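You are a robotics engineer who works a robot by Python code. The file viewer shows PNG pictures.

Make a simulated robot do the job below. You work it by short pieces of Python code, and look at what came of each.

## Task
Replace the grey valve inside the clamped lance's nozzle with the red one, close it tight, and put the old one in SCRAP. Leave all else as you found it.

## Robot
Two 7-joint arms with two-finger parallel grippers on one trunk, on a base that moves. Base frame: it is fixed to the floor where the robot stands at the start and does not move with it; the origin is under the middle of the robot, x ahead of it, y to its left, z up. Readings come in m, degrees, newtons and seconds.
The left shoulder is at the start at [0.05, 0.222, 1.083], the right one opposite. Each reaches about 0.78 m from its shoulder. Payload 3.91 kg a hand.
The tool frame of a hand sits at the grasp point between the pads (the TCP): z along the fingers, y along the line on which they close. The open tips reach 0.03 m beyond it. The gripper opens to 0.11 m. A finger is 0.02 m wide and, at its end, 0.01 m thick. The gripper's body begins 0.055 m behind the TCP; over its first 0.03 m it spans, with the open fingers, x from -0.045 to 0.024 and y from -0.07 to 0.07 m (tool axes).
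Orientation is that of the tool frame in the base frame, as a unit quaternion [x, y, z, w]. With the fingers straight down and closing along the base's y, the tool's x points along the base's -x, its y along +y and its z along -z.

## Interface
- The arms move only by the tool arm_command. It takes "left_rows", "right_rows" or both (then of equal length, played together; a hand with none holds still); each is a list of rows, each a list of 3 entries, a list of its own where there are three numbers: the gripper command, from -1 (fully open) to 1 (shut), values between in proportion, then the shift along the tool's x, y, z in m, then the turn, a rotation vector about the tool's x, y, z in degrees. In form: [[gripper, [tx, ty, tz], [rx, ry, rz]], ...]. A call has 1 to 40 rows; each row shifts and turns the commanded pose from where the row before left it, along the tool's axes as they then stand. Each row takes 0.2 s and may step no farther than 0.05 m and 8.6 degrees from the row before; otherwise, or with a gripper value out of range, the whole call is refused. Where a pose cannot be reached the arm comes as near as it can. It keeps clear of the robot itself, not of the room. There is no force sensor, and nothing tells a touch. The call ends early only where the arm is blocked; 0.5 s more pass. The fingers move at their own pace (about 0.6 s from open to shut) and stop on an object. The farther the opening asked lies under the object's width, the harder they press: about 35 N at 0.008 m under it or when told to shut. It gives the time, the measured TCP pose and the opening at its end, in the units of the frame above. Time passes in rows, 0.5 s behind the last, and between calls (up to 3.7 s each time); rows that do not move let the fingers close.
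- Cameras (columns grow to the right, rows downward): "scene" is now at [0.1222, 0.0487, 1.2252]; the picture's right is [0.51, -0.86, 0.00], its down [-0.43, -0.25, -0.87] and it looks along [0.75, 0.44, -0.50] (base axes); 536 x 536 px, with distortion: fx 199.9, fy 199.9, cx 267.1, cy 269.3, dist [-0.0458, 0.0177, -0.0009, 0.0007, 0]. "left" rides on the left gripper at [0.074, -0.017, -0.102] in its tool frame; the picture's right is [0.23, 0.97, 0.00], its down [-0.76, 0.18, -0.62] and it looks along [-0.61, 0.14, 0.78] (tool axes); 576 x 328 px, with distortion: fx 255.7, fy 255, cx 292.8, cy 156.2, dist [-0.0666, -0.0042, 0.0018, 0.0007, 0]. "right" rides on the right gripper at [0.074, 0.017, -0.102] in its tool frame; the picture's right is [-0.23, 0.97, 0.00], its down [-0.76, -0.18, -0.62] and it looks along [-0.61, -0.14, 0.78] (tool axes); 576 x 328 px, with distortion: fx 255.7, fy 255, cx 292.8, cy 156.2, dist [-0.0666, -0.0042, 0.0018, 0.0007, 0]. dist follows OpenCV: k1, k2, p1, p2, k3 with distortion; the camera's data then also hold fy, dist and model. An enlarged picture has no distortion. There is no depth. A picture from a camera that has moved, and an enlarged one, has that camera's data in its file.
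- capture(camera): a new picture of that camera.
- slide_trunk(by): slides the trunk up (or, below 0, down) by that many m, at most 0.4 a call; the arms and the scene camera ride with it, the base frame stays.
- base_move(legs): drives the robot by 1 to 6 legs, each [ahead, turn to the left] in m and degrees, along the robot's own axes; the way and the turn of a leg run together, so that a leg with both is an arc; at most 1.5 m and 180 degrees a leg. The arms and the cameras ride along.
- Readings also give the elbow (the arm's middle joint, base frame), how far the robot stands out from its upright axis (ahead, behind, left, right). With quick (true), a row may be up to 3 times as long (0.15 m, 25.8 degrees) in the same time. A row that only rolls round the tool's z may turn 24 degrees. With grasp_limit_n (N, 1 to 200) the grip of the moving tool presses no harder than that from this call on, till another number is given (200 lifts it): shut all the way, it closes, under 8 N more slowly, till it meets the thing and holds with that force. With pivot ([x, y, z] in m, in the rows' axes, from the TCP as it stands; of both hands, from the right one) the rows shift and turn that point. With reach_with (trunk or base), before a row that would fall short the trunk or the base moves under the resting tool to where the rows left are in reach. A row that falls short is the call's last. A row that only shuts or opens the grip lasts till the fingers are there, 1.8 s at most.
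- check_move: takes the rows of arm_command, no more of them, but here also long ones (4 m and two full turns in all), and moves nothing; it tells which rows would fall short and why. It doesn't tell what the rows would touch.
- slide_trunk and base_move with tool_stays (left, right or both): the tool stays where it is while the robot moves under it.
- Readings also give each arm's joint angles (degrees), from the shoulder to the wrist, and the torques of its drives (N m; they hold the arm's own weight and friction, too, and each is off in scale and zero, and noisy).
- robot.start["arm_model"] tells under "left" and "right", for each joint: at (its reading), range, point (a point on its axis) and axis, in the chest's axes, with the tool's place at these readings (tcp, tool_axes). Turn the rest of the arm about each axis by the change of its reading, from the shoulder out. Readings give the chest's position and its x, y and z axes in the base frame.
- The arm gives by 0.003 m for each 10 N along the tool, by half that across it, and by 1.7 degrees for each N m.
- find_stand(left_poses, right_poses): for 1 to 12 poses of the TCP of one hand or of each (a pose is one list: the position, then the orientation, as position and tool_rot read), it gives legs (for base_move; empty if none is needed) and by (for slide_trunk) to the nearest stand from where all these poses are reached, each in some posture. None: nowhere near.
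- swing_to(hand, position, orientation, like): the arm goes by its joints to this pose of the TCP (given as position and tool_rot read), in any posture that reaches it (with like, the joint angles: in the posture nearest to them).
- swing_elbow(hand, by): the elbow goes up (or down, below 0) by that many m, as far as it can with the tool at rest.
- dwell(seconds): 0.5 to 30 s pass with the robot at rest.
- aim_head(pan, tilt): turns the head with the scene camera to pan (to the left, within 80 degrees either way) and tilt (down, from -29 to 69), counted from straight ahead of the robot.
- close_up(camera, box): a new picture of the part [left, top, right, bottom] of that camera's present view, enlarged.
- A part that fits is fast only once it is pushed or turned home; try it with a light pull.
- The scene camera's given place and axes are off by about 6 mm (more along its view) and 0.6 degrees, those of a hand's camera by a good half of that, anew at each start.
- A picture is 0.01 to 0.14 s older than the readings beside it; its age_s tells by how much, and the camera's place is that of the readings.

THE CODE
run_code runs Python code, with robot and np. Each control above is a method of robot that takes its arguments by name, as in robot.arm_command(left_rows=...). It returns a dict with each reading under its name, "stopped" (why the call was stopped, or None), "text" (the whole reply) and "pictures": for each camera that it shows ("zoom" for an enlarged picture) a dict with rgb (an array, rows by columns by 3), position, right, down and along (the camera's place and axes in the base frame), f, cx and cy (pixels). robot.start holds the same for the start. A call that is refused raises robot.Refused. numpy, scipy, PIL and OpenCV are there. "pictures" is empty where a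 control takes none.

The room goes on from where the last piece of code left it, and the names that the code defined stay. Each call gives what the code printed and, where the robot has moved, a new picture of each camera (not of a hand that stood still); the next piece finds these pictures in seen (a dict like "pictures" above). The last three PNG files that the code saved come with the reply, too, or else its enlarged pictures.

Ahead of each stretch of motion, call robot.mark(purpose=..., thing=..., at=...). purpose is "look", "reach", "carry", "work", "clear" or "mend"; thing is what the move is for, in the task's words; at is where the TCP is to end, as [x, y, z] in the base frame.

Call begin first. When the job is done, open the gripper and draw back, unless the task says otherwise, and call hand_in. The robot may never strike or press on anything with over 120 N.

Request:
begin()

```text
The code runs in /workdir/runs/start0.
time_s: 0.0
left_position: [0.334, 0.3589, 1.01]
left_tool_rot: [-0.001, 1.0, -0.001, 0.0]
left_grip_width: 0.1098
left_joint angles: [-5.4, 111.2, 17.3, 118.1, 113.9, -89.7, 32.3]
left_joint torques: [5.59, 7.85, 4.73, -2.2, -0.03, -0.04, 0.0]
left_elbow: [0.079, 0.496, 1.1948]
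right_position: [0.3988, 0.0549, 1.0761]
right_tool_rot: [-0.001, 1.0, 0.0, -0.001]
right_grip_width: 0.1097
right_joint angles: [100.9, -0.4, -67.7, 77.4, 96.5, -113.8, 81.4]
right_joint torques: [11.77, 1.11, 6.65, -0.39, -0.04, 0.03, 0.06]
right_elbow: [0.3412, -0.2025, 1.1476]
trunk travel left (down, up): [-0.325, 0.157]
robot x, y, heading: [0.0, -0.003, -0.1]
stands out: [0.445, 0.293, 0.569, 0.293]
chest position: [0.0002, -0.0004, 1.0817]
chest axes: [[1.0, 0.0, 0.0], [0.0, 1.0, 0.0], [0.0, 0.0, 1.0]]
head pan, tilt: [30.6, 30.0]
at 0 s; pictures: scene, right, left
```

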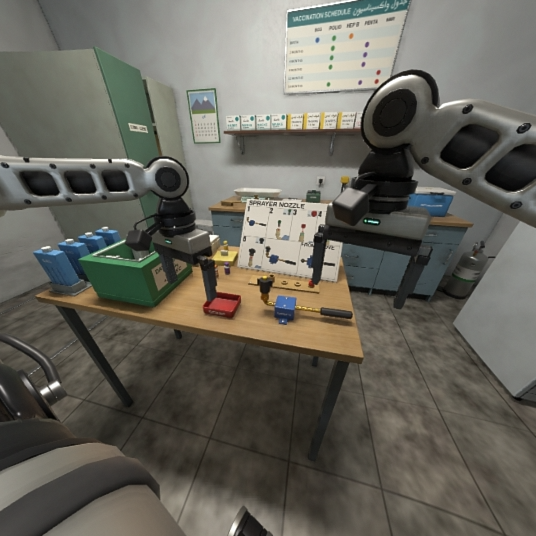

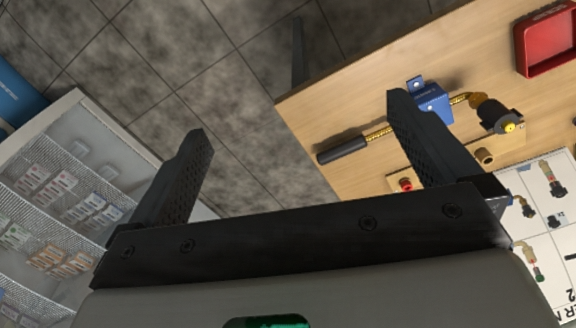

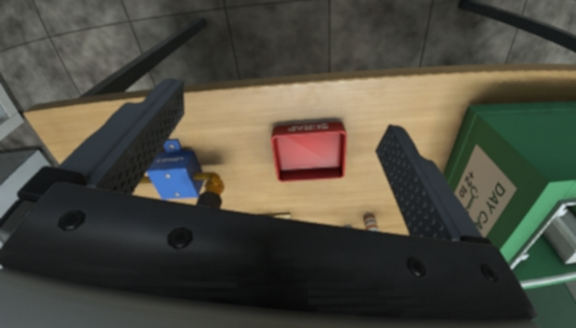

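```python
import numpy as np, cv2
from PIL import Image
print(robot.start.keys())
for k,v in robot.start['pictures'].items():
    print(k,{a:(b if a!='rgb' else b.shape) for a,b in v.items()})
print(robot.start['arm_model'])
a=robot.close_up(camera='scene',box=[235,190,345,290])
b=robot.close_up(camera='scene',box=[240,250,360,340])
c=robot.close_up(camera='scene',box=[175,220,275,330])
print({a_:(b_ if a_!='rgb' else b_.shape) for a_,b_ in a['pictures']['zoom'].items()})
```

```text
dict_keys(['stopped', 'text', 'time_s', 'left_position', 'left_tool_rot', 'left_grip_width', 'left_joint angles', 'left_joint torques', 'left_elbow', 'right_position', 'right_tool_rot', 'right_grip_width', 'right_joint angles', 'right_joint torques', 'right_elbow', 'trunk travel left (down, up)', 'robot x, y, heading', 'stands out', 'chest position', 'chest axes', 'head pan, tilt', 'pictures', 'arm_model'])
scene {'position': array([0.1222, 0.0487, 1.2252]), 'right': array([ 0.509 , -0.8608,  0.    ]), 'down': array([-0.4303, -0.2544, -0.8661]), 'along': array([ 0.7455,  0.4408, -0.4999]), 'f': 199.9, 'cx': 267.1, 'cy': 269.3, 'fy': 199.9, 'dist': array([-0.0458,  0.0177, -0.0009,  0.0007,  0.    ]), 'model': 'radial', 'age_s': 0.046, 'rgb': (536, 536, 3)}
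right {'position': array([0.3267, 0.0723, 1.1772]), 'right': array([ 2.268e-01,  9.739e-01, -3.000e-04]), 'down': array([ 0.7621, -0.1772,  0.6228]), 'along': array([ 0.6066, -0.1414, -0.7823]), 'f': 255.7, 'cx': 292.8, 'cy': 156.2, 'fy': 255.0, 'dist': array([-0.0666, -0.0042,  0.0018,  0.0007,  0.    ]), 'model': 'radial', 'age_s': 0.032, 'rgb': (328, 576, 3)}
left {'position': array([0.2609, 0.3421, 1.1117]), 'right': array([-2.276e-01,  9.737e-01, -4.000e-04]), 'down': array([0.761 , 0.1781, 0.6238]), 'along': array([ 0.6076,  0.1418, -0.7816]), 'f': 255.7, 'cx': 292.8, 'cy': 156.2, 'fy': 255.0, 'dist': array([-0.0666, -0.0042,  0.0018,  0.0007,  0.    ]), 'model': 'radial', 'age_s': 0.042, 'rgb': (328, 576, 3)}
{'left': {'at': [-5.41, 111.22, 17.28, 118.07, 113.89, -89.65, 32.3], 'range': [[-66.0, 170.0], [-23.0, 147.0], [-147.0, 147.0], [2.0, 144.0], [-164.0, 164.0], [-115.0, 115.0], [-172.0, 172.0]], 'point': [[0.05, 0.1578, 0.0], [0.05, 0.2222, 0.0], [0.053, 0.3055, 0.0322], [0.0797, 0.4975, 0.1109], [0.1674, 0.4638, 0.1185], [0.3331, 0.3593, 0.1174], [0.3331, 0.3593, 0.0624]], 'axis': [[0.0, -1.0, 0.0], [0.9955, 0.0, -0.0944], [-0.0342, -0.9322, -0.3603], [0.2117, 0.3456, -0.9142], [-0.8458, 0.5335, 0.0058], [-0.5335, -0.8458, -0.0003], [-0.0004, -0.0001, 1.0]], 'slides': [False, False, False, False, False, False, False], 'tcp': [0.3332, 0.3593, -0.0726], 'tool_axes': [[-1.0, -0.0011, -0.0004], [-0.0011, 1.0, 0.0001], [0.0004, 0.0001, -1.0]]}, 'right': {'at': [100.94, -0.37, -67.7, 77.43, 96.55, -113.82, 81.35], 'range': [[-66.0, 170.0], [-23.0, 147.0], [-147.0, 147.0], [2.0, 144.0], [-164.0, 164.0], [-115.0, 115.0], [-172.0, 172.0]], 'point': [[0.05, -0.1578, 0.0], [0.05, -0.2222, 0.0], [0.1377, -0.2217, 0.0169], [0.3406, -0.2018, 0.0639], [0.3728, -0.1224, 0.1032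], [0.3998, 0.0547, 0.1823], [0.3998, 0.0547, 0.1273]], 'axis': [[0.0, -1.0, 0.0], [0.1898, 0.0, -0.9818], [0.9818, 0.0064, 0.1898], [-0.1732, -0.3795, 0.9088], [0.1377, 0.9044, 0.4039], [0.9886, -0.1505, 0.0], [0.0, 0.0, -1.0]], 'slides': [False, False, False, False, False, False, False], 'tcp': [0.3998, 0.0547, -0.0077], 'tool_axes': [[-1.0, 0.0001, 0.0], [0.0001, 1.0, 0.0], [0.0, 0.0, -1.0]]}}
{'position': array([0.1222, 0.0487, 1.2252]), 'right': array([ 0.509 , -0.8608,  0.    ]), 'down': array([-0.4303, -0.2544, -0.8661]), 'along': array([ 0.7455,  0.4408, -0.4999]), 'f': 964.2, 'cx': 155.9, 'cy': 410.8, 'age_s': 0.046, 'rgb': (536, 536, 3)}
at 0 s; pictures: 002_zoom.png, 003_zoom.png, 004_zoom.png
```

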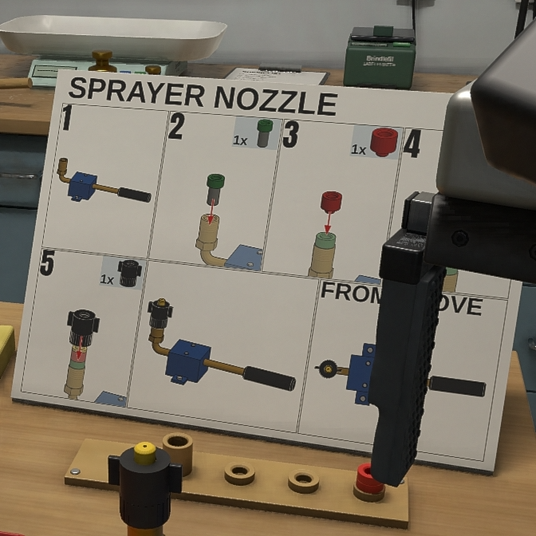

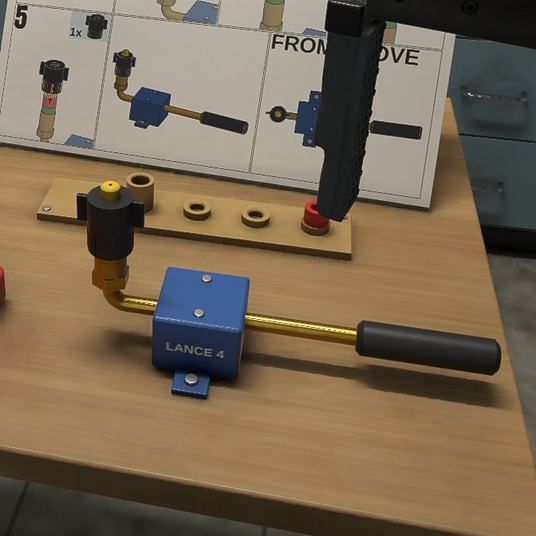

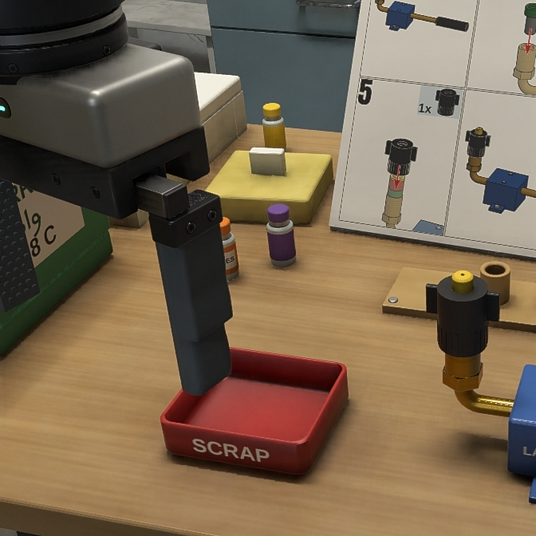

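```python
def Z(cam,box,name=None):
    r=robot.close_up(camera=cam,box=box)['pictures']['zoom']
    if name: Image.fromarray(r['rgb']).save(name)
    return r
z1=Z('scene',[262,200,342,280],'a.png')
z2=Z('scene',[245,265,290,310],'b.png')
z3=Z('right',[380,70,576,266],'c.png')
```

```text
at 0 s; pictures: a.png, b.png, c.png
```

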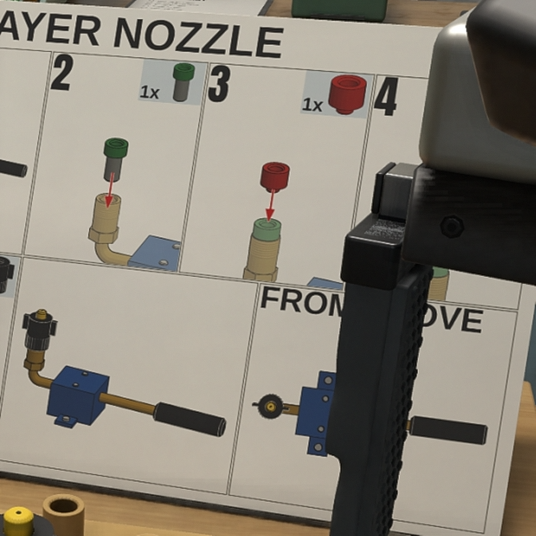

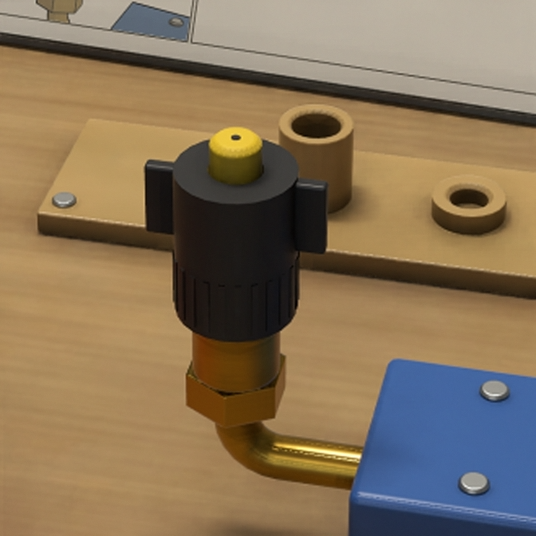

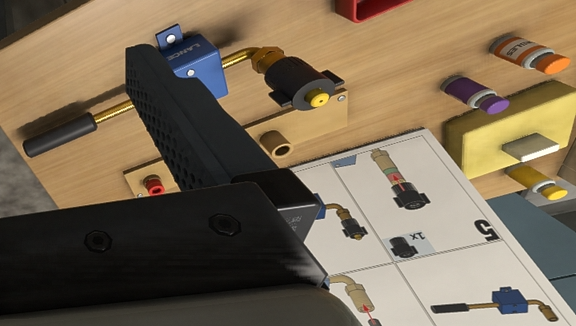

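```python
z4=Z('right',[470,140,576,328],'a.png')
z5=Z('right',[460,80,540,180],'b.png')
z6=Z('scene',[280,260,330,310],'c.png')
```

```text
at 0 s; pictures: a.png, b.png, c.png
```

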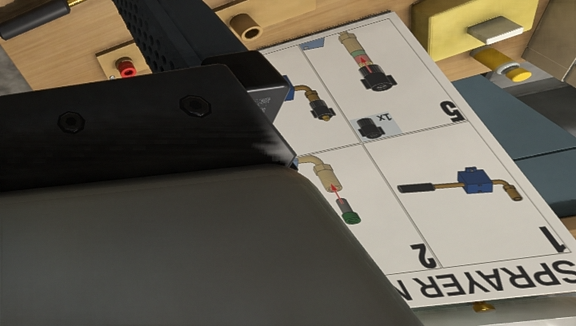

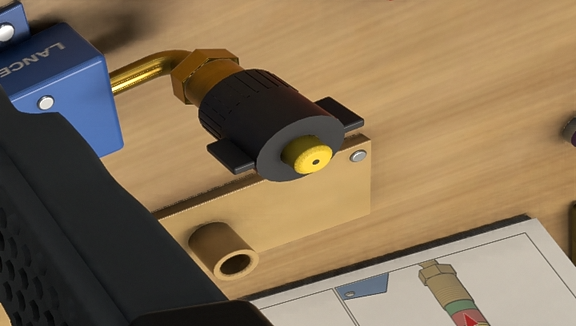

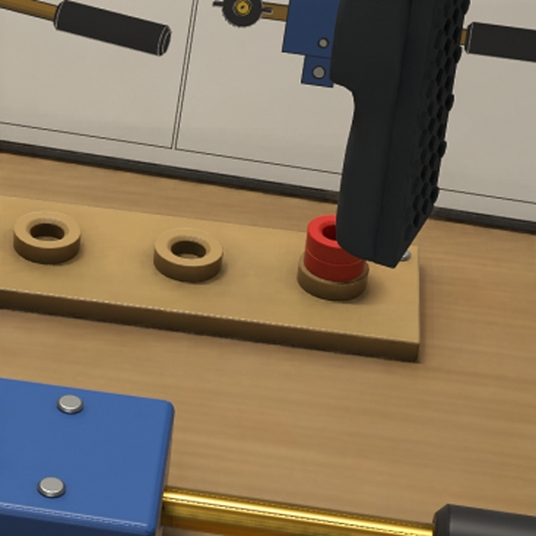

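```python
from scipy.spatial.transform import Rotation as Rot
np.set_printoptions(precision=4,suppress=True)
def ray(p,u,v):
    fy=p.get('fy',p['f'])
    if p.get('dist') is not None:
        K=np.array([[p['f'],0,p['cx']],[0,fy,p['cy']],[0,0,1.]])
        x,y=cv2.undistortPointsIter(np.array([[[u,v]]],float),K,np.array(p['dist'],float),None,None,(3,50,1e-9))[0,0]
    else: x,y=(u-p['cx'])/p['f'],(v-p['cy'])/fy
    d=x*np.array(p['right'])+y*np.array(p['down'])+np.array(p['along'])
    return np.array(p['position'],float),d/np.linalg.norm(d)
def tri(*rs):
    A=np.zeros((3,3));b=np.zeros(3)
    for o,d in rs:
        M=np.eye(3)-np.outer(d,d);A+=M;b+=M@o
    x=np.linalg.solve(A,b)
    return x,[round(float(np.linalg.norm(np.cross(x-o,d))),4) for o,d in rs]
def onz(p,u,v,z):
    o,d=ray(p,u,v);return o+d*(z-o[2])/d[2]
def proj(p,X):
    X=np.atleast_2d(X)-np.array(p['position'])
    c=np.stack([X@np.array(p['right']),X@np.array(p['down']),X@np.array(p['along'])],1)
    fy=p.get('fy',p['f'])
    K=np.array([[p['f'],0,p['cx']],[0,fy,p['cy']],[0,0,1.]])
    d=np.array(p['dist'],float) if p.get('dist') is not None else np.zeros(5)
    return cv2.projectPoints(c,np.zeros(3),np.zeros(3),K,d)[0][:,0]
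for z in (z2,z3,z5,z6): print({k:v for k,v in z.items() if k!='rgb'})
print('tip',tri(ray(z2,235.5,137),ray(z5,315.5,161.5)))
print('rack screw',tri(ray(z2,64,199),ray(z5,359,156)))
print('tall socket',tri(ray(z2,316,123),ray(z5,236,264)))
print('clamp screw far',tri(ray(z2,494,390),ray(z5,46,103)))
print('clamp screw near',tri(ray(z2,474,482),ray(z5,6,33)))
print('red',tri(ray(z6,334,232),ray(z3,155,189)))
zl=Z('left',[140,130,240,220],'a.png')
zl2=Z('left',[260,110,360,200],'b.png')
zr=Z('right',[385,165,430,200],'c.png')
```

```text
{'position': array([0.1222, 0.0487, 1.2252]), 'right': array([ 0.509 , -0.8608,  0.    ]), 'down': array([-0.4303, -0.2544, -0.8661]), 'along': array([ 0.7455,  0.4408, -0.4999]), 'f': 2375.4, 'cx': 263.0, 'cy': 50.8, 'age_s': 0.046}
{'position': array([0.3267, 0.0723, 1.1772]), 'right': array([ 0.2268,  0.9739, -0.0003]), 'down': array([ 0.7621, -0.1772,  0.6228]), 'along': array([ 0.6066, -0.1414, -0.7823]), 'f': 367.6, 'cx': -11.0, 'cy': 144.2, 'age_s': 0.032}
{'position': array([0.3267, 0.0723, 1.1772]), 'right': array([ 0.2268,  0.9739, -0.0003]), 'down': array([ 0.7621, -0.1772,  0.6228]), 'along': array([ 0.6066, -0.1414, -0.7823]), 'f': 761.0, 'cx': -371.5, 'cy': 250.9, 'age_s': 0.032}
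{'position': array([0.1222, 0.0487, 1.2252]), 'right': array([ 0.509 , -0.8608,  0.    ]), 'down': array([-0.4303, -0.2544, -0.8661]), 'along': array([ 0.7455,  0.4408, -0.4999]), 'f': 2127.0, 'cx': -137.6, 'cy': 99.3, 'age_s': 0.046}
tip (array([0.5544, 0.312 , 0.9076]), [0.0005, 0.0005])
rack screw (array([0.658 , 0.4428, 0.7862]), [0.0001, 0.0001])
tall socket (array([0.7079, 0.3741, 0.8103]), [0.0007, 0.0007])
clamp screw far (array([0.5115, 0.2134, 0.8924]), [0.0058, 0.0058])
clamp screw near (array([0.4705, 0.1948, 0.9021]), [0.0095, 0.0095])
red (array([0.745 , 0.2204, 0.8095]), [0.0037, 0.0037])
at 0 s; pictures: a.png, b.png, c.png
```

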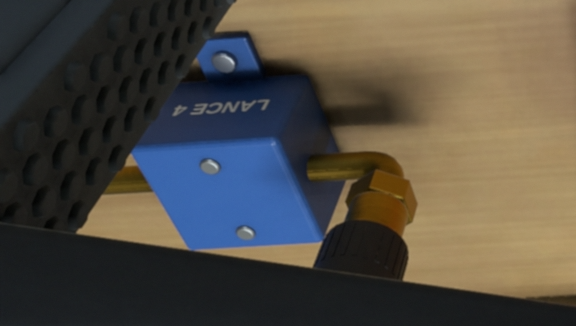

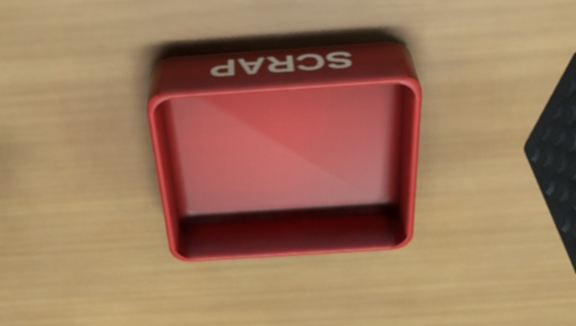

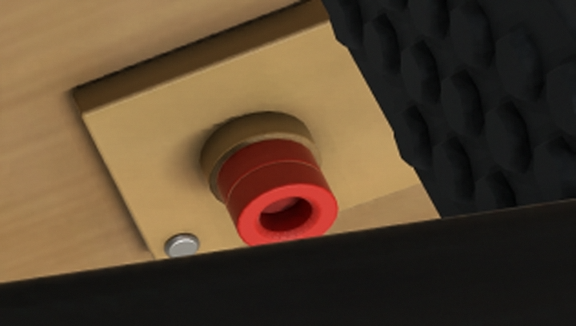

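```python
zb=Z('scene',[240,250,360,340],'a.png')
print('clamp screw near',tri(ray(z2,474,482),ray(z5,46,103),ray(zl,210,166)))
print('clamp screw near s+l',tri(ray(z2,474,482),ray(zl,210,166)))
print('clamp screw near r+l',tri(ray(z5,46,103),ray(zl,210,166)))
print('clamp screw far',tri(ray(z2,494,390),ray(zl,246,233)))
print('flange',tri(ray(zb,191,379),ray(z5,6,33),ray(zl,224,62)))
print('flange r+l',tri(ray(z5,6,33),ray(zl,224,62)))
print('red',tri(ray(z6,334,232),ray(zr,287,213)))
print('rack screw R',tri(ray(z6,403,256),ray(zr,182,244)))
zs=Z('scene',[195,285,250,325],'b.png')
zt=Z('scene',[20,230,380,400],'c.png')
```

```text
clamp screw near (array([0.5333, 0.2274, 0.8526]), [0.0058, 0.0031, 0.0029])
clamp screw near s+l (array([0.5274, 0.2284, 0.8567]), [0.0038, 0.0038])
clamp screw near r+l (array([0.536 , 0.2256, 0.8534]), [0.0003, 0.0003])
clamp screw far (array([0.5624, 0.2401, 0.8567]), [0.0043, 0.0043])
flange (array([0.5118, 0.2209, 0.8157]), [0.0056, 0.0033, 0.0026])
flange r+l (array([0.514 , 0.2192, 0.8169]), [0.0005, 0.0005])
red (array([0.7594, 0.2253, 0.8   ]), [0.0029, 0.0029])
rack screw R (array([0.7859, 0.207 , 0.7811]), [0.0017, 0.0017])
at 0 s; pictures: a.png, b.png, c.png
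```

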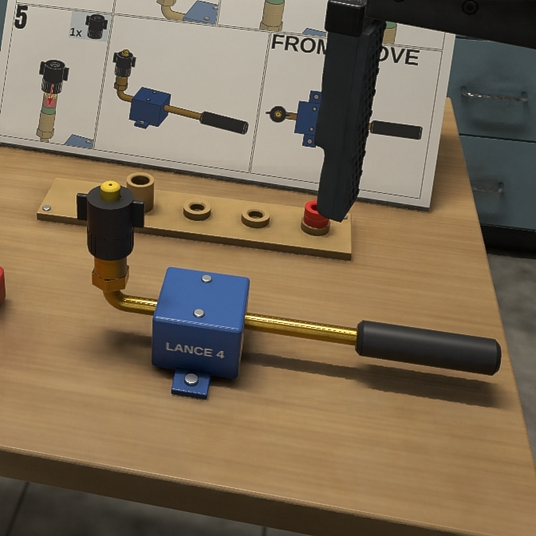

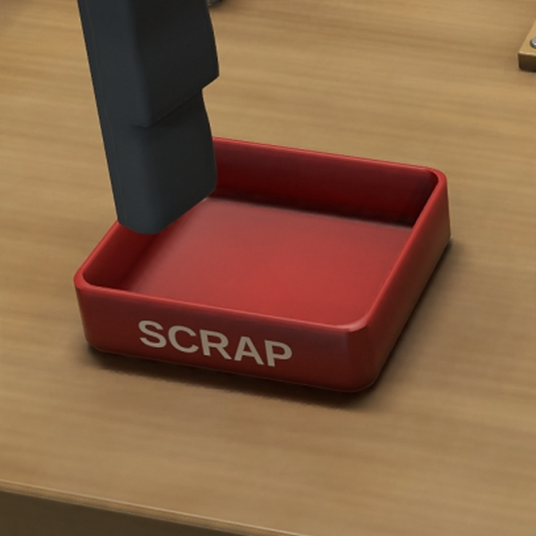

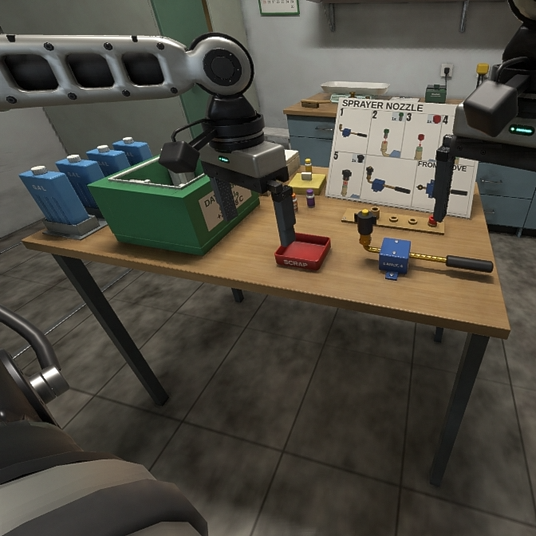

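```python
S0=robot.start['pictures']['scene'];R0=robot.start['pictures']['right'];L0=robot.start['pictures']['left']
for zt_ in (0.81,):
    print('corner scene',onz(zt,510,332,zt_),'right',onz(R0,274,103,zt_),'left',onz(L0,23,109,zt_))
    print('left corner scene',onz(zt,22,241,zt_), 'edge left cam',onz(L0,300,79,zt_),onz(L0,570,66,zt_))
    print('handle end',onz(zb,498,357,0.835),onz(z3,25,150,0.835))
    print('rack scr',onz(z2,64,199,0.82),onz(z5,359,156,0.82))
    print('rack scrR',onz(z6,403,256,0.82),onz(zr,182,244,0.82))
    print('red',onz(z6,334,232,0.84),onz(zr,287,213,0.84))
    print('scrap',[onz(zl2,u,v,0.84) for u,v in [(150,97),(420,78),(412,247),(172,260)]])
    print('scrap s',[onz(zs,u,v,0.84) for u,v in [(72,283),(365,334),(448,172)]])
    print('card bottom',onz(zb,430,208,0.81),onz(zb,0,143,0.81))
    print('leg',onz(zt,437,484,0),onz(zt,163,404,0))
print(robot.start['text'])
```

```text
corner scene [0.4921 0.0038 0.81  ] right [0.4997 0.0014 0.81  ] left [ 0.498  -0.0044  0.81  ]
left corner scene [0.1717 1.0059 0.81  ] edge left cam [0.3754 0.3778 0.81  ] [0.2655 0.713  0.81  ]
handle end [0.603  0.0561 0.835 ] [0.6106 0.0507 0.835 ]
rack scr [0.6167 0.4123 0.82  ] [0.6295 0.4109 0.82  ]
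rack scrR [0.7283 0.1948 0.82  ] [0.7405 0.1921 0.82  ]
red [0.7004 0.2115 0.84  ] [0.7128 0.2063 0.84  ]
scrap [array([0.4467, 0.3579, 0.84  ]), array([0.4172, 0.4487, 0.84  ]), array([0.4949, 0.4746, 0.84  ]), array([0.5243, 0.3811, 0.84  ])]
scrap s [array([0.4118, 0.4407, 0.84  ]), array([0.4392, 0.3501, 0.84  ]), array([0.5136, 0.3761, 0.84  ])]
card bottom [0.7939 0.1405 0.81  ] [0.6981 0.5235 0.81  ]
leg [0.5242 0.0368 0.    ] [0.2103 1.0112 0.    ]
time_s: 0.0
left_position: [0.334, 0.3589, 1.01]
left_tool_rot: [-0.001, 1.0, -0.001, 0.0]
left_grip_width: 0.1098
left_joint angles: [-5.4, 111.2, 17.3, 118.1, 113.9, -89.7, 32.3]
left_joint torques: [5.59, 7.85, 4.73, -2.2, -0.03, -0.04, 0.0]
left_elbow: [0.079, 0.496, 1.1948]
right_position: [0.3988, 0.0549, 1.0761]
right_tool_rot: [-0.001, 1.0, 0.0, -0.001]
right_grip_width: 0.1097
right_joint angles: [100.9, -0.4, -67.7, 77.4, 96.5, -113.8, 81.4]
right_joint torques: [11.77, 1.11, 6.65, -0.39, -0.04, 0.03, 0.06]
right_elbow: [0.3412, -0.2025, 1.1476]
trunk travel left (down, up): [-0.325, 0.157]
robot x, y, heading: [0.0, -0.003, -0.1]
stands out: [0.445, 0.293, 0.569, 0.293]
chest position: [0.0002, -0.0004, 1.0817]
chest axes: [[1.0, 0.0, 0.0], [0.0, 1.0, 0.0], [0.0, 0.0, 1.0]]
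head pan, tilt: [30.6, 30.0]
at 0 s; pictures: none, as the robot has not moved
```

```python
n_=np.array([np.cos(np.radians(18)),np.sin(np.radians(18)),0]);t_=np.array([-n_[1],n_[0],0])
def nt(p): return np.array([p@n_,p@t_,p[2]])
zg=Z('scene',[70,220,200,320],'a.png')
zg2=Z('left',[420,90,576,290],'b.png')
print('box bottom',nt(onz(zt,199,254,0.81)),nt(onz(L0,470,107,0.81)))
print('box top near right corner',[nt(tri(ray(S0,128,270),ray(L0,548,184))[0])])
print('card TL',nt(tri(ray(z1,0,0),ray(z4,560,265))[0]))
q=[0,1,0,0]
def qyaw(a): return (Rot.from_euler('z',a,degrees=True)*Rot.from_quat([0,1,0,0])).as_quat().tolist()
print(robot.find_stand(left_poses=[[0.713,0.206,0.84]+qyaw(18),[0.713,0.206,0.92]+qyaw(18),[0.53,0.295,0.90]+qyaw(18),[0.53,0.295,0.97]+qyaw(18),[0.47,0.415,0.86]+qyaw(18)],right_poses=[[0.53,0.295,0.90]+qyaw(18),[0.53,0.295,0.99]+qyaw(18)])['text'])
```

```text
box bottom [0.5239 0.4731 0.81  ] [0.5285 0.4701 0.81  ]
box top near right corner [array([0.5429, 0.5104, 0.9337])]
card TL [0.7845 0.1714 1.0918]
legs: [[0.0, 45.0], [0.3182, 0.0], [0.0, -45.0]]
by: 0.1
at 0 s; pictures: scene, a.png, b.png
```

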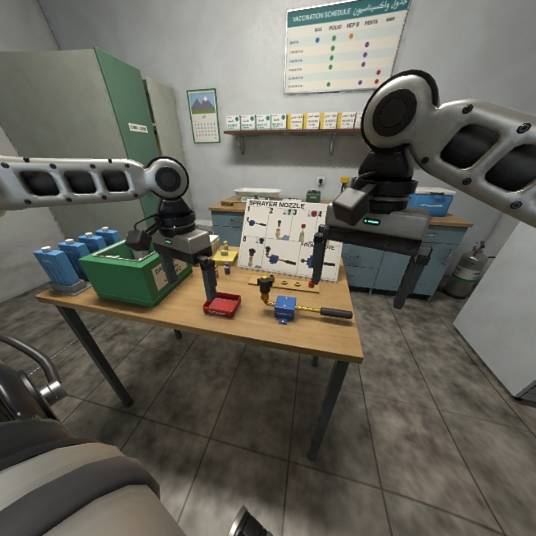

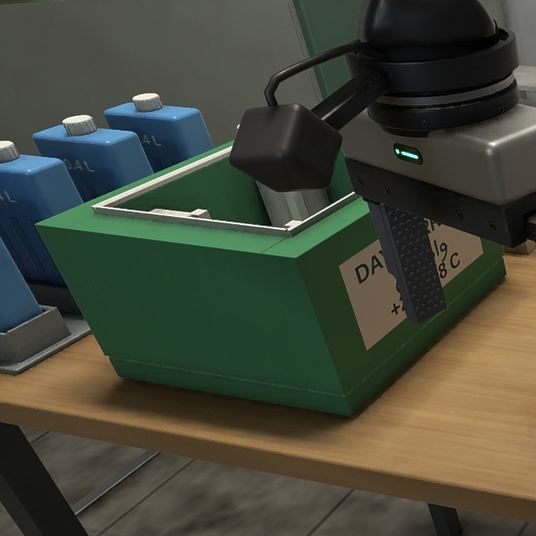

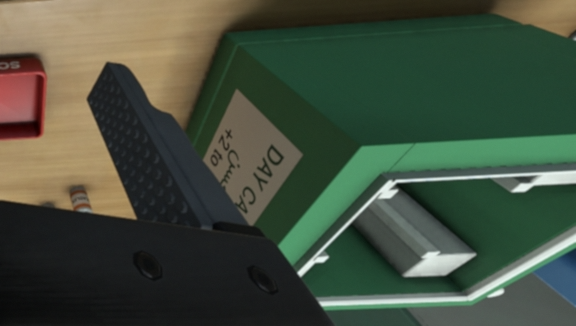

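```python
from scipy.optimize import least_squares
AM=robot.start['arm_model']
def fk(side,q,full=False):
    m=AM[side];R=np.eye(3);p=np.zeros(3);pts=[]
    for i in range(7):
        ax=np.array(m['axis'][i]);ax/=np.linalg.norm(ax);pt=np.array(m['point'][i])
        pts.append(R@pt+p)
        Ri=Rot.from_rotvec(ax*np.radians(q[i]-m['at'][i])).as_matrix()
        p=p+R@(pt-Ri@pt);R=R@Ri
    T=R@np.array(m['tcp'])+p;A=R@np.array(m['tool_axes']).T
    return (T,A,pts) if full else (T,A)
def ik(side,P,Rm,q0,w=1e-4):
    rg=np.array(AM[side]['range'])
    def f(q):
        T,A=fk(side,q)
        return np.r_[T-P,0.2*Rot.from_matrix(A@Rm.T).as_rotvec(),w*np.radians(q-q0)*10]
    q0=np.clip(np.array(q0,float),rg[:,0]+3.1,rg[:,1]-3.1)
    s=least_squares(f,q0,bounds=(rg[:,0]+3,rg[:,1]-3))
    return s.x,np.linalg.norm(s.fun[:6])
def Ryaw(a): return Rot.from_quat(qyaw(a)).as_matrix()
print('box top',nt(tri(ray(zg,291,254),ray(zg2,360,146))[0]))
def test(bx,by,h,dz,tasks):
    Rb=Rot.from_euler('z',h,degrees=True).as_matrix();c=np.array([bx,by,1.0817+dz])
    for side,name,P,yaw in tasks:
        q,e=ik(side,Rb.T@(np.array(P)-c),Rb.T@Ryaw(yaw),AM[side]['at'])
        print(side,name,round(e,4),np.round(q),'elbow',np.round(nt(Rb@fk(side,q,True)[2][3]+c),2))
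tasks=[('left','red',[0.713,0.206,0.85],18),('left','redup',[0.713,0.206,0.96],18),('left','noz',[0.53,0.295,0.92],18),('left','nozup',[0.53,0.295,0.98],18),('left','scrap',[0.47,0.415,0.85],18),('right','noz',[0.53,0.295,0.92],18),('right','nozup',[0.53,0.295,0.99],18)]
for b in [(0.177,0.028,18,0),(0.17,0.045,30,0),(0.17,0.045,30,0.05),(0.16,0.06,40,0.05)]:
    print(b,nt(np.array([b[0],b[1],0])));test(*b,tasks)
```

```text
box top [0.5473 0.4922 0.9389]
(0.177, 0.028, 18, 0) [ 0.177  -0.0281  0.    ]
left red 0.1643 [-63. 144.  53. 104. 105. -41.  59.] elbow [0.46 0.36 1.18]
left redup 0.1405 [-63. 144.  66.  99. 109. -55.  57.] elbow [0.45 0.35 1.19]
left noz 0.0 [-62. 144.  61. 108. 108. -72.  63.] elbow [0.45 0.35 1.19]
left nozup 0.0 [-55. 144.  63. 105. 116. -79.  60.] elbow [0.44 0.35 1.22]
left scrap 0.0 [-49. 133.  28. 113. 106. -54.  46.] elbow [0.4  0.41 1.2 ]
right noz 0.0 [ 88. -14. -82.  63.  85. -97.  77.] elbow [ 0.51 -0.16  1.08]
right nozup 0.0 [  96.  -16.  -77.   59.   89. -103.   76.] elbow [ 0.51 -0.15  1.12]
(0.17, 0.045, 30, 0) [ 0.1756 -0.0097  0.    ]
left red 0.2504 [-63. 144.  58. 111. 101. -34.  57.] elbow [0.37 0.42 1.19]
left redup 0.226 [-63. 144.  69. 108. 106. -44.  55.] elbow [0.37 0.42 1.19]
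left noz 0.0746 [-63. 144.  65. 112. 106. -61.  58.] elbow [0.37 0.42 1.19]
left nozup 0.0673 [-63. 144.  74. 109. 110. -71.  57.] elbow [0.37 0.42 1.19]
left scrap 0.0141 [-63. 144.  47. 105. 106. -58.  45.] elbow [0.37 0.43 1.18]
right noz 0.0 [  86.    6.  -79.   83.   84. -100.   88.] elbow [ 0.56 -0.17  1.06]
right nozup 0.0 [  93.    4.  -74.   80.   90. -106.   87.] elbow [ 0.56 -0.16  1.1 ]
(0.17, 0.045, 30, 0.05) [ 0.1756 -0.0097  0.    ]
left red 0.2677 [-63. 144.  53. 113.  99. -30.  58.] elbow [0.37 0.42 1.23]
left redup 0.2346 [-63. 144.  64. 110. 104. -39.  56.] elbow [0.37 0.42 1.24]
left noz 0.0866 [-63. 144.  57. 115. 103. -52.  58.] elbow [0.37 0.42 1.24]
left nozup 0.0728 [-63. 144.  67. 112. 107. -63.  58.] elbow [0.37 0.42 1.24]
left scrap 0.0357 [-63. 144.  39. 108. 103. -46.  46.] elbow [0.37 0.43 1.23]
right noz 0.0 [ 81.   7. -83.  83.  80. -95.  87.] elbow [ 0.56 -0.17  1.09]
right nozup 0.0 [  88.    6.  -78.   82.   86. -102.   88.] elbow [ 0.56 -0.16  1.12]
(0.16, 0.06, 40, 0.05) [0.1707 0.0076 0.    ]
left red 0.3405 [-63. 144.  57. 118.  96. -27.  56.] elbow [0.29 0.47 1.24]
left redup 0.3086 [-63. 144.  66. 116. 102. -33.  54.] elbow [0.29 0.47 1.24]
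left noz 0.1523 [-63. 144.  60. 119. 101. -44.  54.] elbow [0.29 0.47 1.24]
left nozup 0.1385 [-63. 144.  68. 117. 106. -52.  53.] elbow [0.28 0.47 1.24]
left scrap 0.0991 [-63. 144.  45. 112. 100. -42.  43.] elbow [0.28 0.47 1.23]
right noz 0.0 [ 79.  24. -80.  97.  80. -97.  94.] elbow [ 0.59 -0.17  1.08]
right nozup 0.0 [  85.   23.  -75.   96.   87. -104.   95.] elbow [ 0.6  -0.16  1.11]
at 0 s; pictures: none, as the robot has not moved
```

```python
rng=np.random.default_rng(0)
def margin(side,q):
    rg=np.array(AM[side]['range']);return np.minimum(q-rg[:,0],rg[:,1]-q)[:6].min()
def best(side,P,Rm,N=10):
    out=[]
    rg=np.array(AM[side]['range'])
    for k in range(N):
        q0=np.array([rng.uniform(20,100),rng.uniform(0,70),rng.uniform(-90,0),80,rng.uniform(20,100),-80,0])
        q,e=ik(side,P,Rm,q0)
        out.append((e>0.001,-margin(side,q),e,q))
    out.sort(key=lambda a:a[:3]);return out[0]
def test2(bx,by,h,dz,tasks):
    Rb=Rot.from_euler('z',h,degrees=True).as_matrix();c=np.array([bx,by,1.0817+dz])
    for side,name,P,yaw in tasks:
        _,m,e,q=best(side,Rb.T@(np.array(P)-c),Rb.T@Ryaw(yaw),5)
        print(side,name,round(e,4),round(-m),np.round(q),'elbow',np.round(nt(Rb@fk(side,q,True)[2][3]+c),2))
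for b in [(0.177,0.028,18,0),(0.177,0.028,18,0.05),(0.18,0.02,10,0.05),(0.18,0.03,25,0.05)]:
    print(b,nt(np.array([b[0],b[1],0])));test2(*b,tasks)
```

```text
(0.177, 0.028, 18, 0) [ 0.177  -0.0281  0.    ]
left red 0.0 19 [ 76.  -4. -65.  42.  61. -96.  42.] elbow [0.52 0.15 1.02]
left redup 0.0 6 [  84.   -7.  -52.   40.   55. -109.   40.] elbow [0.52 0.14 1.07]
left noz 0.0 7 [  74.   37.  -65.  108.   82. -108.   66.] elbow [0.47 0.36 1.02]
left nozup 0.0 5 [  85.   37.  -67.  105.   92. -110.   68.] elbow [0.48 0.36 1.07]
left scrap 0.0 17 [ 58.  61. -59. 113.  77. -98.  47.] elbow [0.37 0.45 1.01]
right noz 0.0 6 [  79.  -17.  -68.   63.   68. -106.   74.] elbow [ 0.5  -0.15  1.04]
right nozup 0.0 3 [  87.  -19.  -63.   59.   73. -112.   74.] elbow [ 0.5  -0.14  1.08]
(0.177, 0.028, 18, 0.05) [ 0.177  -0.0281  0.    ]
left red 0.0 19 [ 78.  -4. -85.  38.  78. -84.  42.] elbow [0.52 0.15 1.07]
left redup 0.0 20 [ 89.  -2. -82.  43.  83. -95.  45.] elbow [0.52 0.16 1.13]
left noz 0.0 21 [ 80.  41. -82. 108.  83. -94.  67.] elbow [0.46 0.37 1.09]
left nozup 0.0 6 [  75.   37.  -64.  108.   84. -109.   67.] elbow [0.47 0.36 1.08]
left scrap 0.0 33 [ 71.  63. -84. 111.  78. -82.  49.] elbow [0.37 0.45 1.08]
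right noz 0.0 7 [  75.  -16.  -74.   63.   68. -101.   74.] elbow [ 0.5  -0.15  1.06]
right nozup 0.0 4 [  79.  -19.  -63.   62.   65. -111.   73.] elbow [ 0.5  -0.14  1.09]
(0.18, 0.02, 10, 0.05) [ 0.1774 -0.0366  0.    ]
left red 0.0 27 [ 74.  14. -78.  58.  73. -88.  51.] elbow [0.55 0.19 1.05]
left redup 0.0 21 [ 90.  15. -85.  61.  88. -94.  54.] elbow [0.56 0.2  1.13]
left noz 0.0 19 [ 73.  54. -74. 116.  82. -96.  69.] elbow [0.47 0.38 1.08]
left nozup 0.0 10 [  77.   52.  -67.  116.   89. -105.   70.] elbow [0.48 0.37 1.1 ]
left scrap 0.0 27 [ 52.  76. -67. 117.  76. -82.  48.] elbow [0.37 0.45 1.08]
right noz 0.0224 3 [ 86. -20. -90.  61.  86. -85.  73.] elbow [ 0.48 -0.18  1.11]
right nozup 0.0228 3 [ 98. -20. -90.  61.  98. -87.  73.] elbow [ 0.48 -0.18  1.17]
(0.18, 0.03, 25, 0.05) [ 0.1805 -0.0271  0.    ]
left red 0.0045 3 [ 79. -20. -88.  19.  81. -81.  32.] elbow [0.48 0.11 1.08]
left redup 0.0001 3 [ 91. -20. -84.  20.  85. -93.  33.] elbow [0.49 0.11 1.14]
left noz 0.0 18 [ 78.  30. -79. 102.  80. -97.  63.] elbow [0.45 0.36 1.08]
left nozup 0.0 8 [  79.   28.  -69.  101.   83. -107.   63.] elbow [0.45 0.35 1.09]
left scrap 0.0 30 [ 71.  52. -83. 105.  77. -85.  46.] elbow [0.36 0.44 1.07]
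right noz 0.0 13 [  74.   -5.  -74.   74.   70. -102.   81.] elbow [ 0.53 -0.16  1.06]
right nozup 0.0 9 [  83.   -6.  -71.   73.   77. -106.   83.] elbow [ 0.54 -0.16  1.1 ]
at 0 s; pictures: none, as the robot has not moved
```

```python
tasks=[('right','red',[0.713,0.206,0.85],18),('right','redup',[0.713,0.206,0.95],18),('right','sock',[0.67,0.32,0.85],18),('right','noz',[0.53,0.295,0.91],18),('right','nozup',[0.53,0.295,0.96],18),('right','scrap',[0.475,0.40,0.85],30),('left','noz',[0.53,0.295,0.90],18),('left','nozup',[0.53,0.295,0.98],18)]
for b in [(0.136,0.125,32,0),(0.135,0.15,28,0)]:
    print(b,nt(np.array([b[0],b[1],0])));test2(*b,tasks)
```

```text
(0.136, 0.125, 32, 0) [0.168  0.0769 0.    ]
right red 0.0 17 [ 71.  37. -66.  77.  72. -98.  49.] elbow [ 0.54 -0.23  1.01]
right redup 0.0 11 [  87.   38.  -73.   76.   84. -104.   51.] elbow [ 0.55 -0.23  1.07]
right sock 0.0 22 [ 79.  19. -78.  64.  77. -93.  57.] elbow [ 0.56 -0.13  1.03]
right noz 0.0 20 [ 89.  26. -85. 100.  90. -95.  88.] elbow [ 0.57 -0.17  1.08]
right nozup 0.0 3 [  81.   22.  -65.   99.   84. -112.   88.] elbow [ 0.57 -0.15  1.04]
right scrap 0.0 7 [  65.   -1.  -65.   80.   59. -108.   72.] elbow [ 0.53 -0.04  0.96]
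left noz 0.0 7 [  75.   -1.  -69.   81.   70. -108.   62.] elbow [0.45 0.35 1.01]
left nozup 0.0 3 [  85.   -2.  -67.   78.   80. -112.   63.] elbow [0.46 0.35 1.07]
(0.135, 0.15, 28, 0) [0.1747 0.1009 0.    ]
right red 0.0 26 [ 82.  37. -85.  75.  84. -89.  48.] elbow [ 0.54 -0.23  1.05]
right redup 0.0 14 [  90.   36.  -79.   75.   87. -101.   48.] elbow [ 0.54 -0.22  1.09]
right sock 0.0 23 [ 80.  17. -79.  64.  78. -92.  55.] elbow [ 0.56 -0.13  1.03]
right noz 0.0 3 [  71.   21.  -63.  101.   75. -112.   84.] elbow [ 0.55 -0.15  1.  ]
right nozup 0.0 15 [  93.   24.  -80.  100.   94. -100.   86.] elbow [ 0.56 -0.16  1.1 ]
right scrap 0.0 15 [  73.    2.  -77.   83.   71. -100.   75.] elbow [ 0.54 -0.05  1.  ]
left noz 0.0 16 [ 82.   3. -79.  84.  81. -99.  70.] elbow [0.48 0.38 1.05]
left nozup 0.0 6 [  88.    1.  -70.   82.   85. -109.   70.] elbow [0.48 0.37 1.08]
at 0 s; pictures: none, as the robot has not moved
```

```python
robot.mark(purpose='reach',thing='nozzle cap of the clamped lance',at=[0.53,0.295,0.90])
r=robot.base_move(legs=[[0.0,56],[0.195,-25]])
print(r['text'])
r=robot.aim_head(pan=-8,tilt=38)
print(r['text'])
```

```text
time_s: 4.5
left_position: [0.2485, 0.6083, 1.0107]
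left_tool_rot: [-0.263, 0.965, 0.0, 0.0]
left_grip_width: 0.1098
left_joint angles: [-5.4, 111.3, 17.3, 118.1, 113.9, -89.6, 32.3]
left_joint torques: [5.1, 7.7, 4.6, -2.43, -0.1, 0.01, -0.04]
left_elbow: [-0.0402, 0.6021, 1.1921]
right_position: [0.4602, 0.3804, 1.0756]
right_tool_rot: [-0.262, 0.965, 0.0, 0.0]
right_grip_width: 0.1097
right_joint angles: [100.9, -0.4, -67.7, 77.4, 96.5, -113.9, 81.3]
right_joint torques: [11.92, 1.27, 6.7, -0.64, -0.05, 0.04, 0.06]
right_elbow: [0.5364, 0.1292, 1.1486]
trunk travel left (down, up): [-0.325, 0.157]
robot x, y, heading: [0.1419, 0.1292, 30.0]
stands out: [0.445, 0.293, 0.569, 0.293]
chest position: [0.1428, 0.1314, 1.0815]
chest axes: [[0.8634, 0.5045, 0.0001], [-0.5045, 0.8634, 0.0], [-0.0001, 0.0, 1.0]]
head pan, tilt: [30.6, 30.0]
time_s: 6.0
left_position: [0.249, 0.6086, 1.0106]
left_tool_rot: [-0.262, 0.965, 0.0, 0.0]
left_grip_width: 0.1098
left_joint angles: [-5.4, 111.3, 17.3, 118.1, 113.9, -89.6, 32.3]
left_joint torques: [5.52, 7.87, 4.75, -2.29, -0.01, -0.03, 0.0]
left_elbow: [-0.0374, 0.5985, 1.1962]
right_position: [0.4606, 0.3805, 1.0756]
right_tool_rot: [-0.262, 0.965, 0.0, 0.0]
right_grip_width: 0.1097
right_joint angles: [100.9, -0.4, -67.7, 77.4, 96.5, -113.9, 81.3]
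right_joint torques: [11.82, 1.28, 6.56, -0.67, -0.01, 0.07, 0.07]
right_elbow: [0.539, 0.1287, 1.1467]
trunk travel left (down, up): [-0.325, 0.157]
robot x, y, heading: [0.1422, 0.1294, 30.0]
stands out: [0.445, 0.293, 0.569, 0.293]
chest position: [0.1431, 0.1316, 1.0815]
chest axes: [[0.8635, 0.5043, 0.0], [-0.5043, 0.8635, 0.0], [0.0, 0.0, 1.0]]
head pan, tilt: [-8.0, 38.0]
at 6 s; pictures: scene, right, left
```

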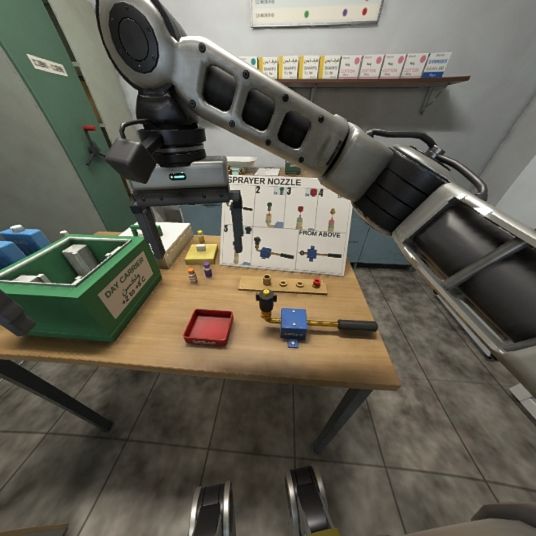

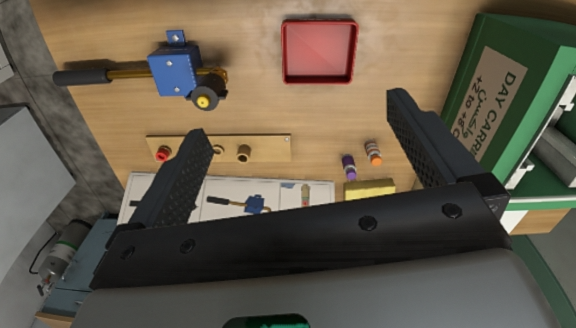

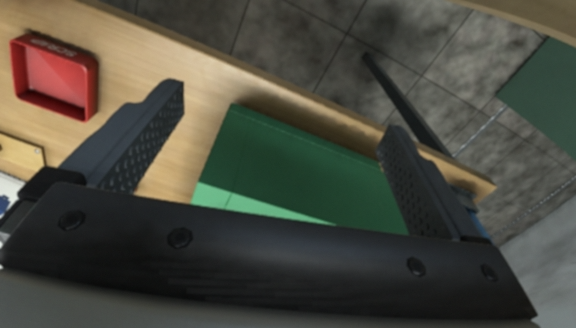

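```python
S1,R1,L1=seen['scene'],seen['right'],seen['left']
st=r
s1a=Z('scene',[280,180,350,250],'a.png')
s1b=Z('scene',[245,280,295,330],'b.png')
s1c=Z('scene',[235,240,335,340],'c.png')
```

```text
at 6 s; pictures: a.png, b.png, c.png
```

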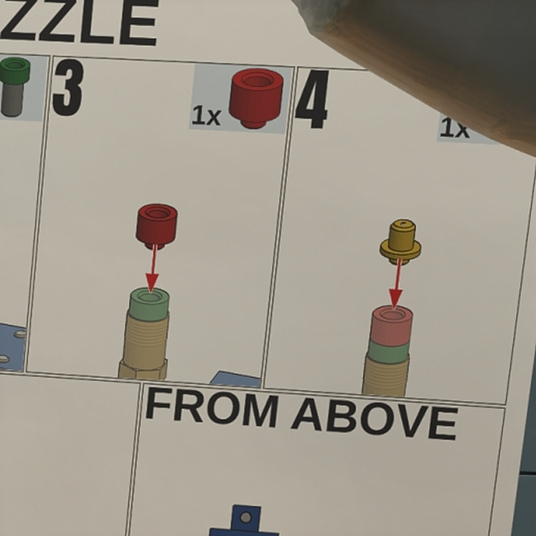

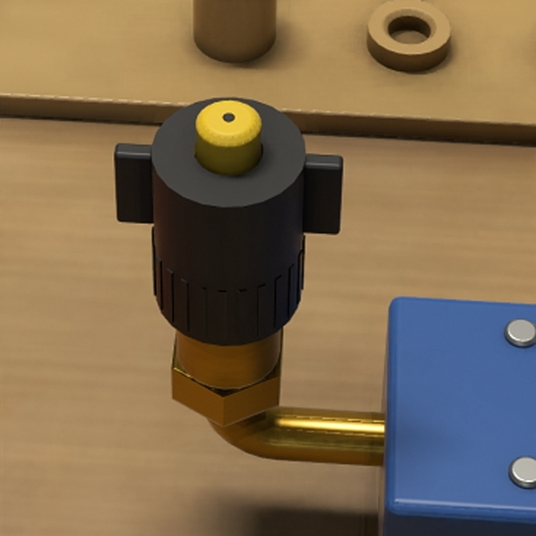

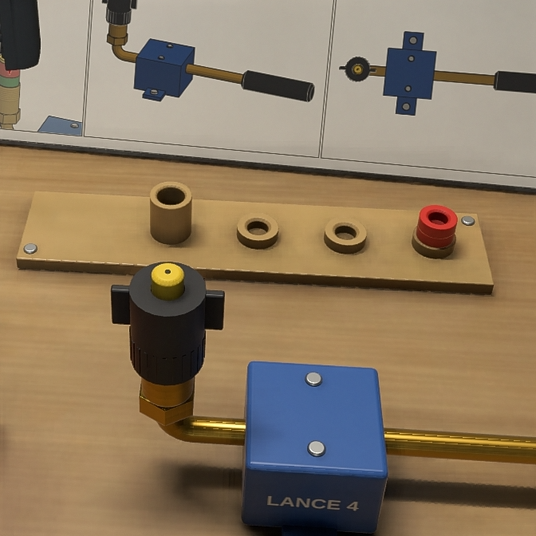

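```python
r1a=Z('right',[140,25,240,120],'a.png')
r1b=Z('right',[140,110,300,190],'b.png')
s1d=Z('scene',[0,380,200,536],'c.png')
```

```text
at 6 s; pictures: a.png, b.png, c.png
```

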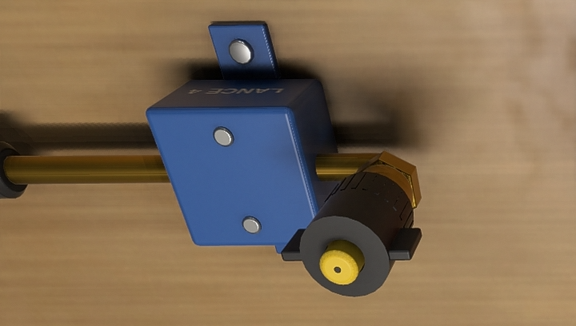

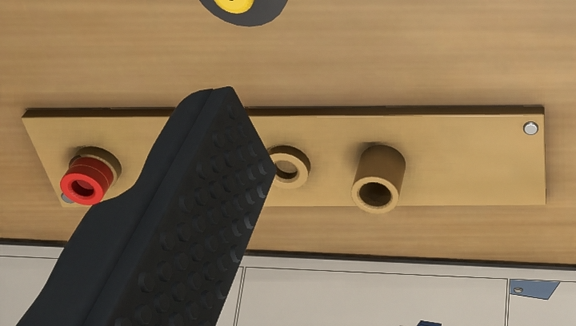

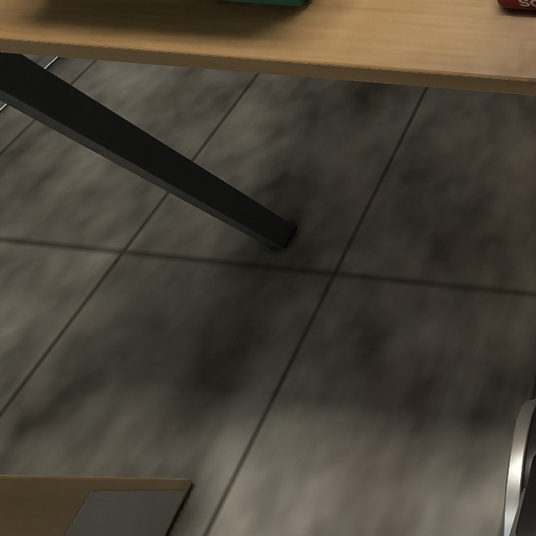

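```python
def toolpose(rd,side): return np.array(rd[side+'_position']),Rot.from_quat(rd[side+'_tool_rot']).as_matrix()
def overlay(p,pts,name,col=(0,255,0),sc=2,lines=False):
    im=cv2.resize(p['rgb'],None,fx=sc,fy=sc,interpolation=cv2.INTER_CUBIC)
    for u,v in proj(p,np.array(pts)):
        cv2.drawMarker(im,(int(round((u+.5)*sc-.5)),int(round((v+.5)*sc-.5))),col,cv2.MARKER_CROSS,8,1)
    Image.fromarray(im).save(name)
def fingerpts(rd,side):
    P,Rm=toolpose(rd,side);w=rd[side+'_grip_width']/2
    return [P+Rm@np.array([x,s*y,0.03]) for s in(-1,1) for x in(-.01,.01) for y in (w,w+0.01)]
f1=Z('right',[160,115,230,185]);overlay(f1,fingerpts(st,'right'),'a.png')
f2=Z('right',[370,75,440,145]);overlay(f2,fingerpts(st,'right'),'b.png')
f3=Z('scene',[125,180,255,280]);overlay(f3,fingerpts(st,'right'),'c.png')
print(onz(S1,70,525,0),onz(S1,70,525,0.4))
```

```text
[-0.019   0.8675  0.    ] [0.0735 0.6425 0.4   ]
at 6 s; pictures: a.png, b.png, c.png
```

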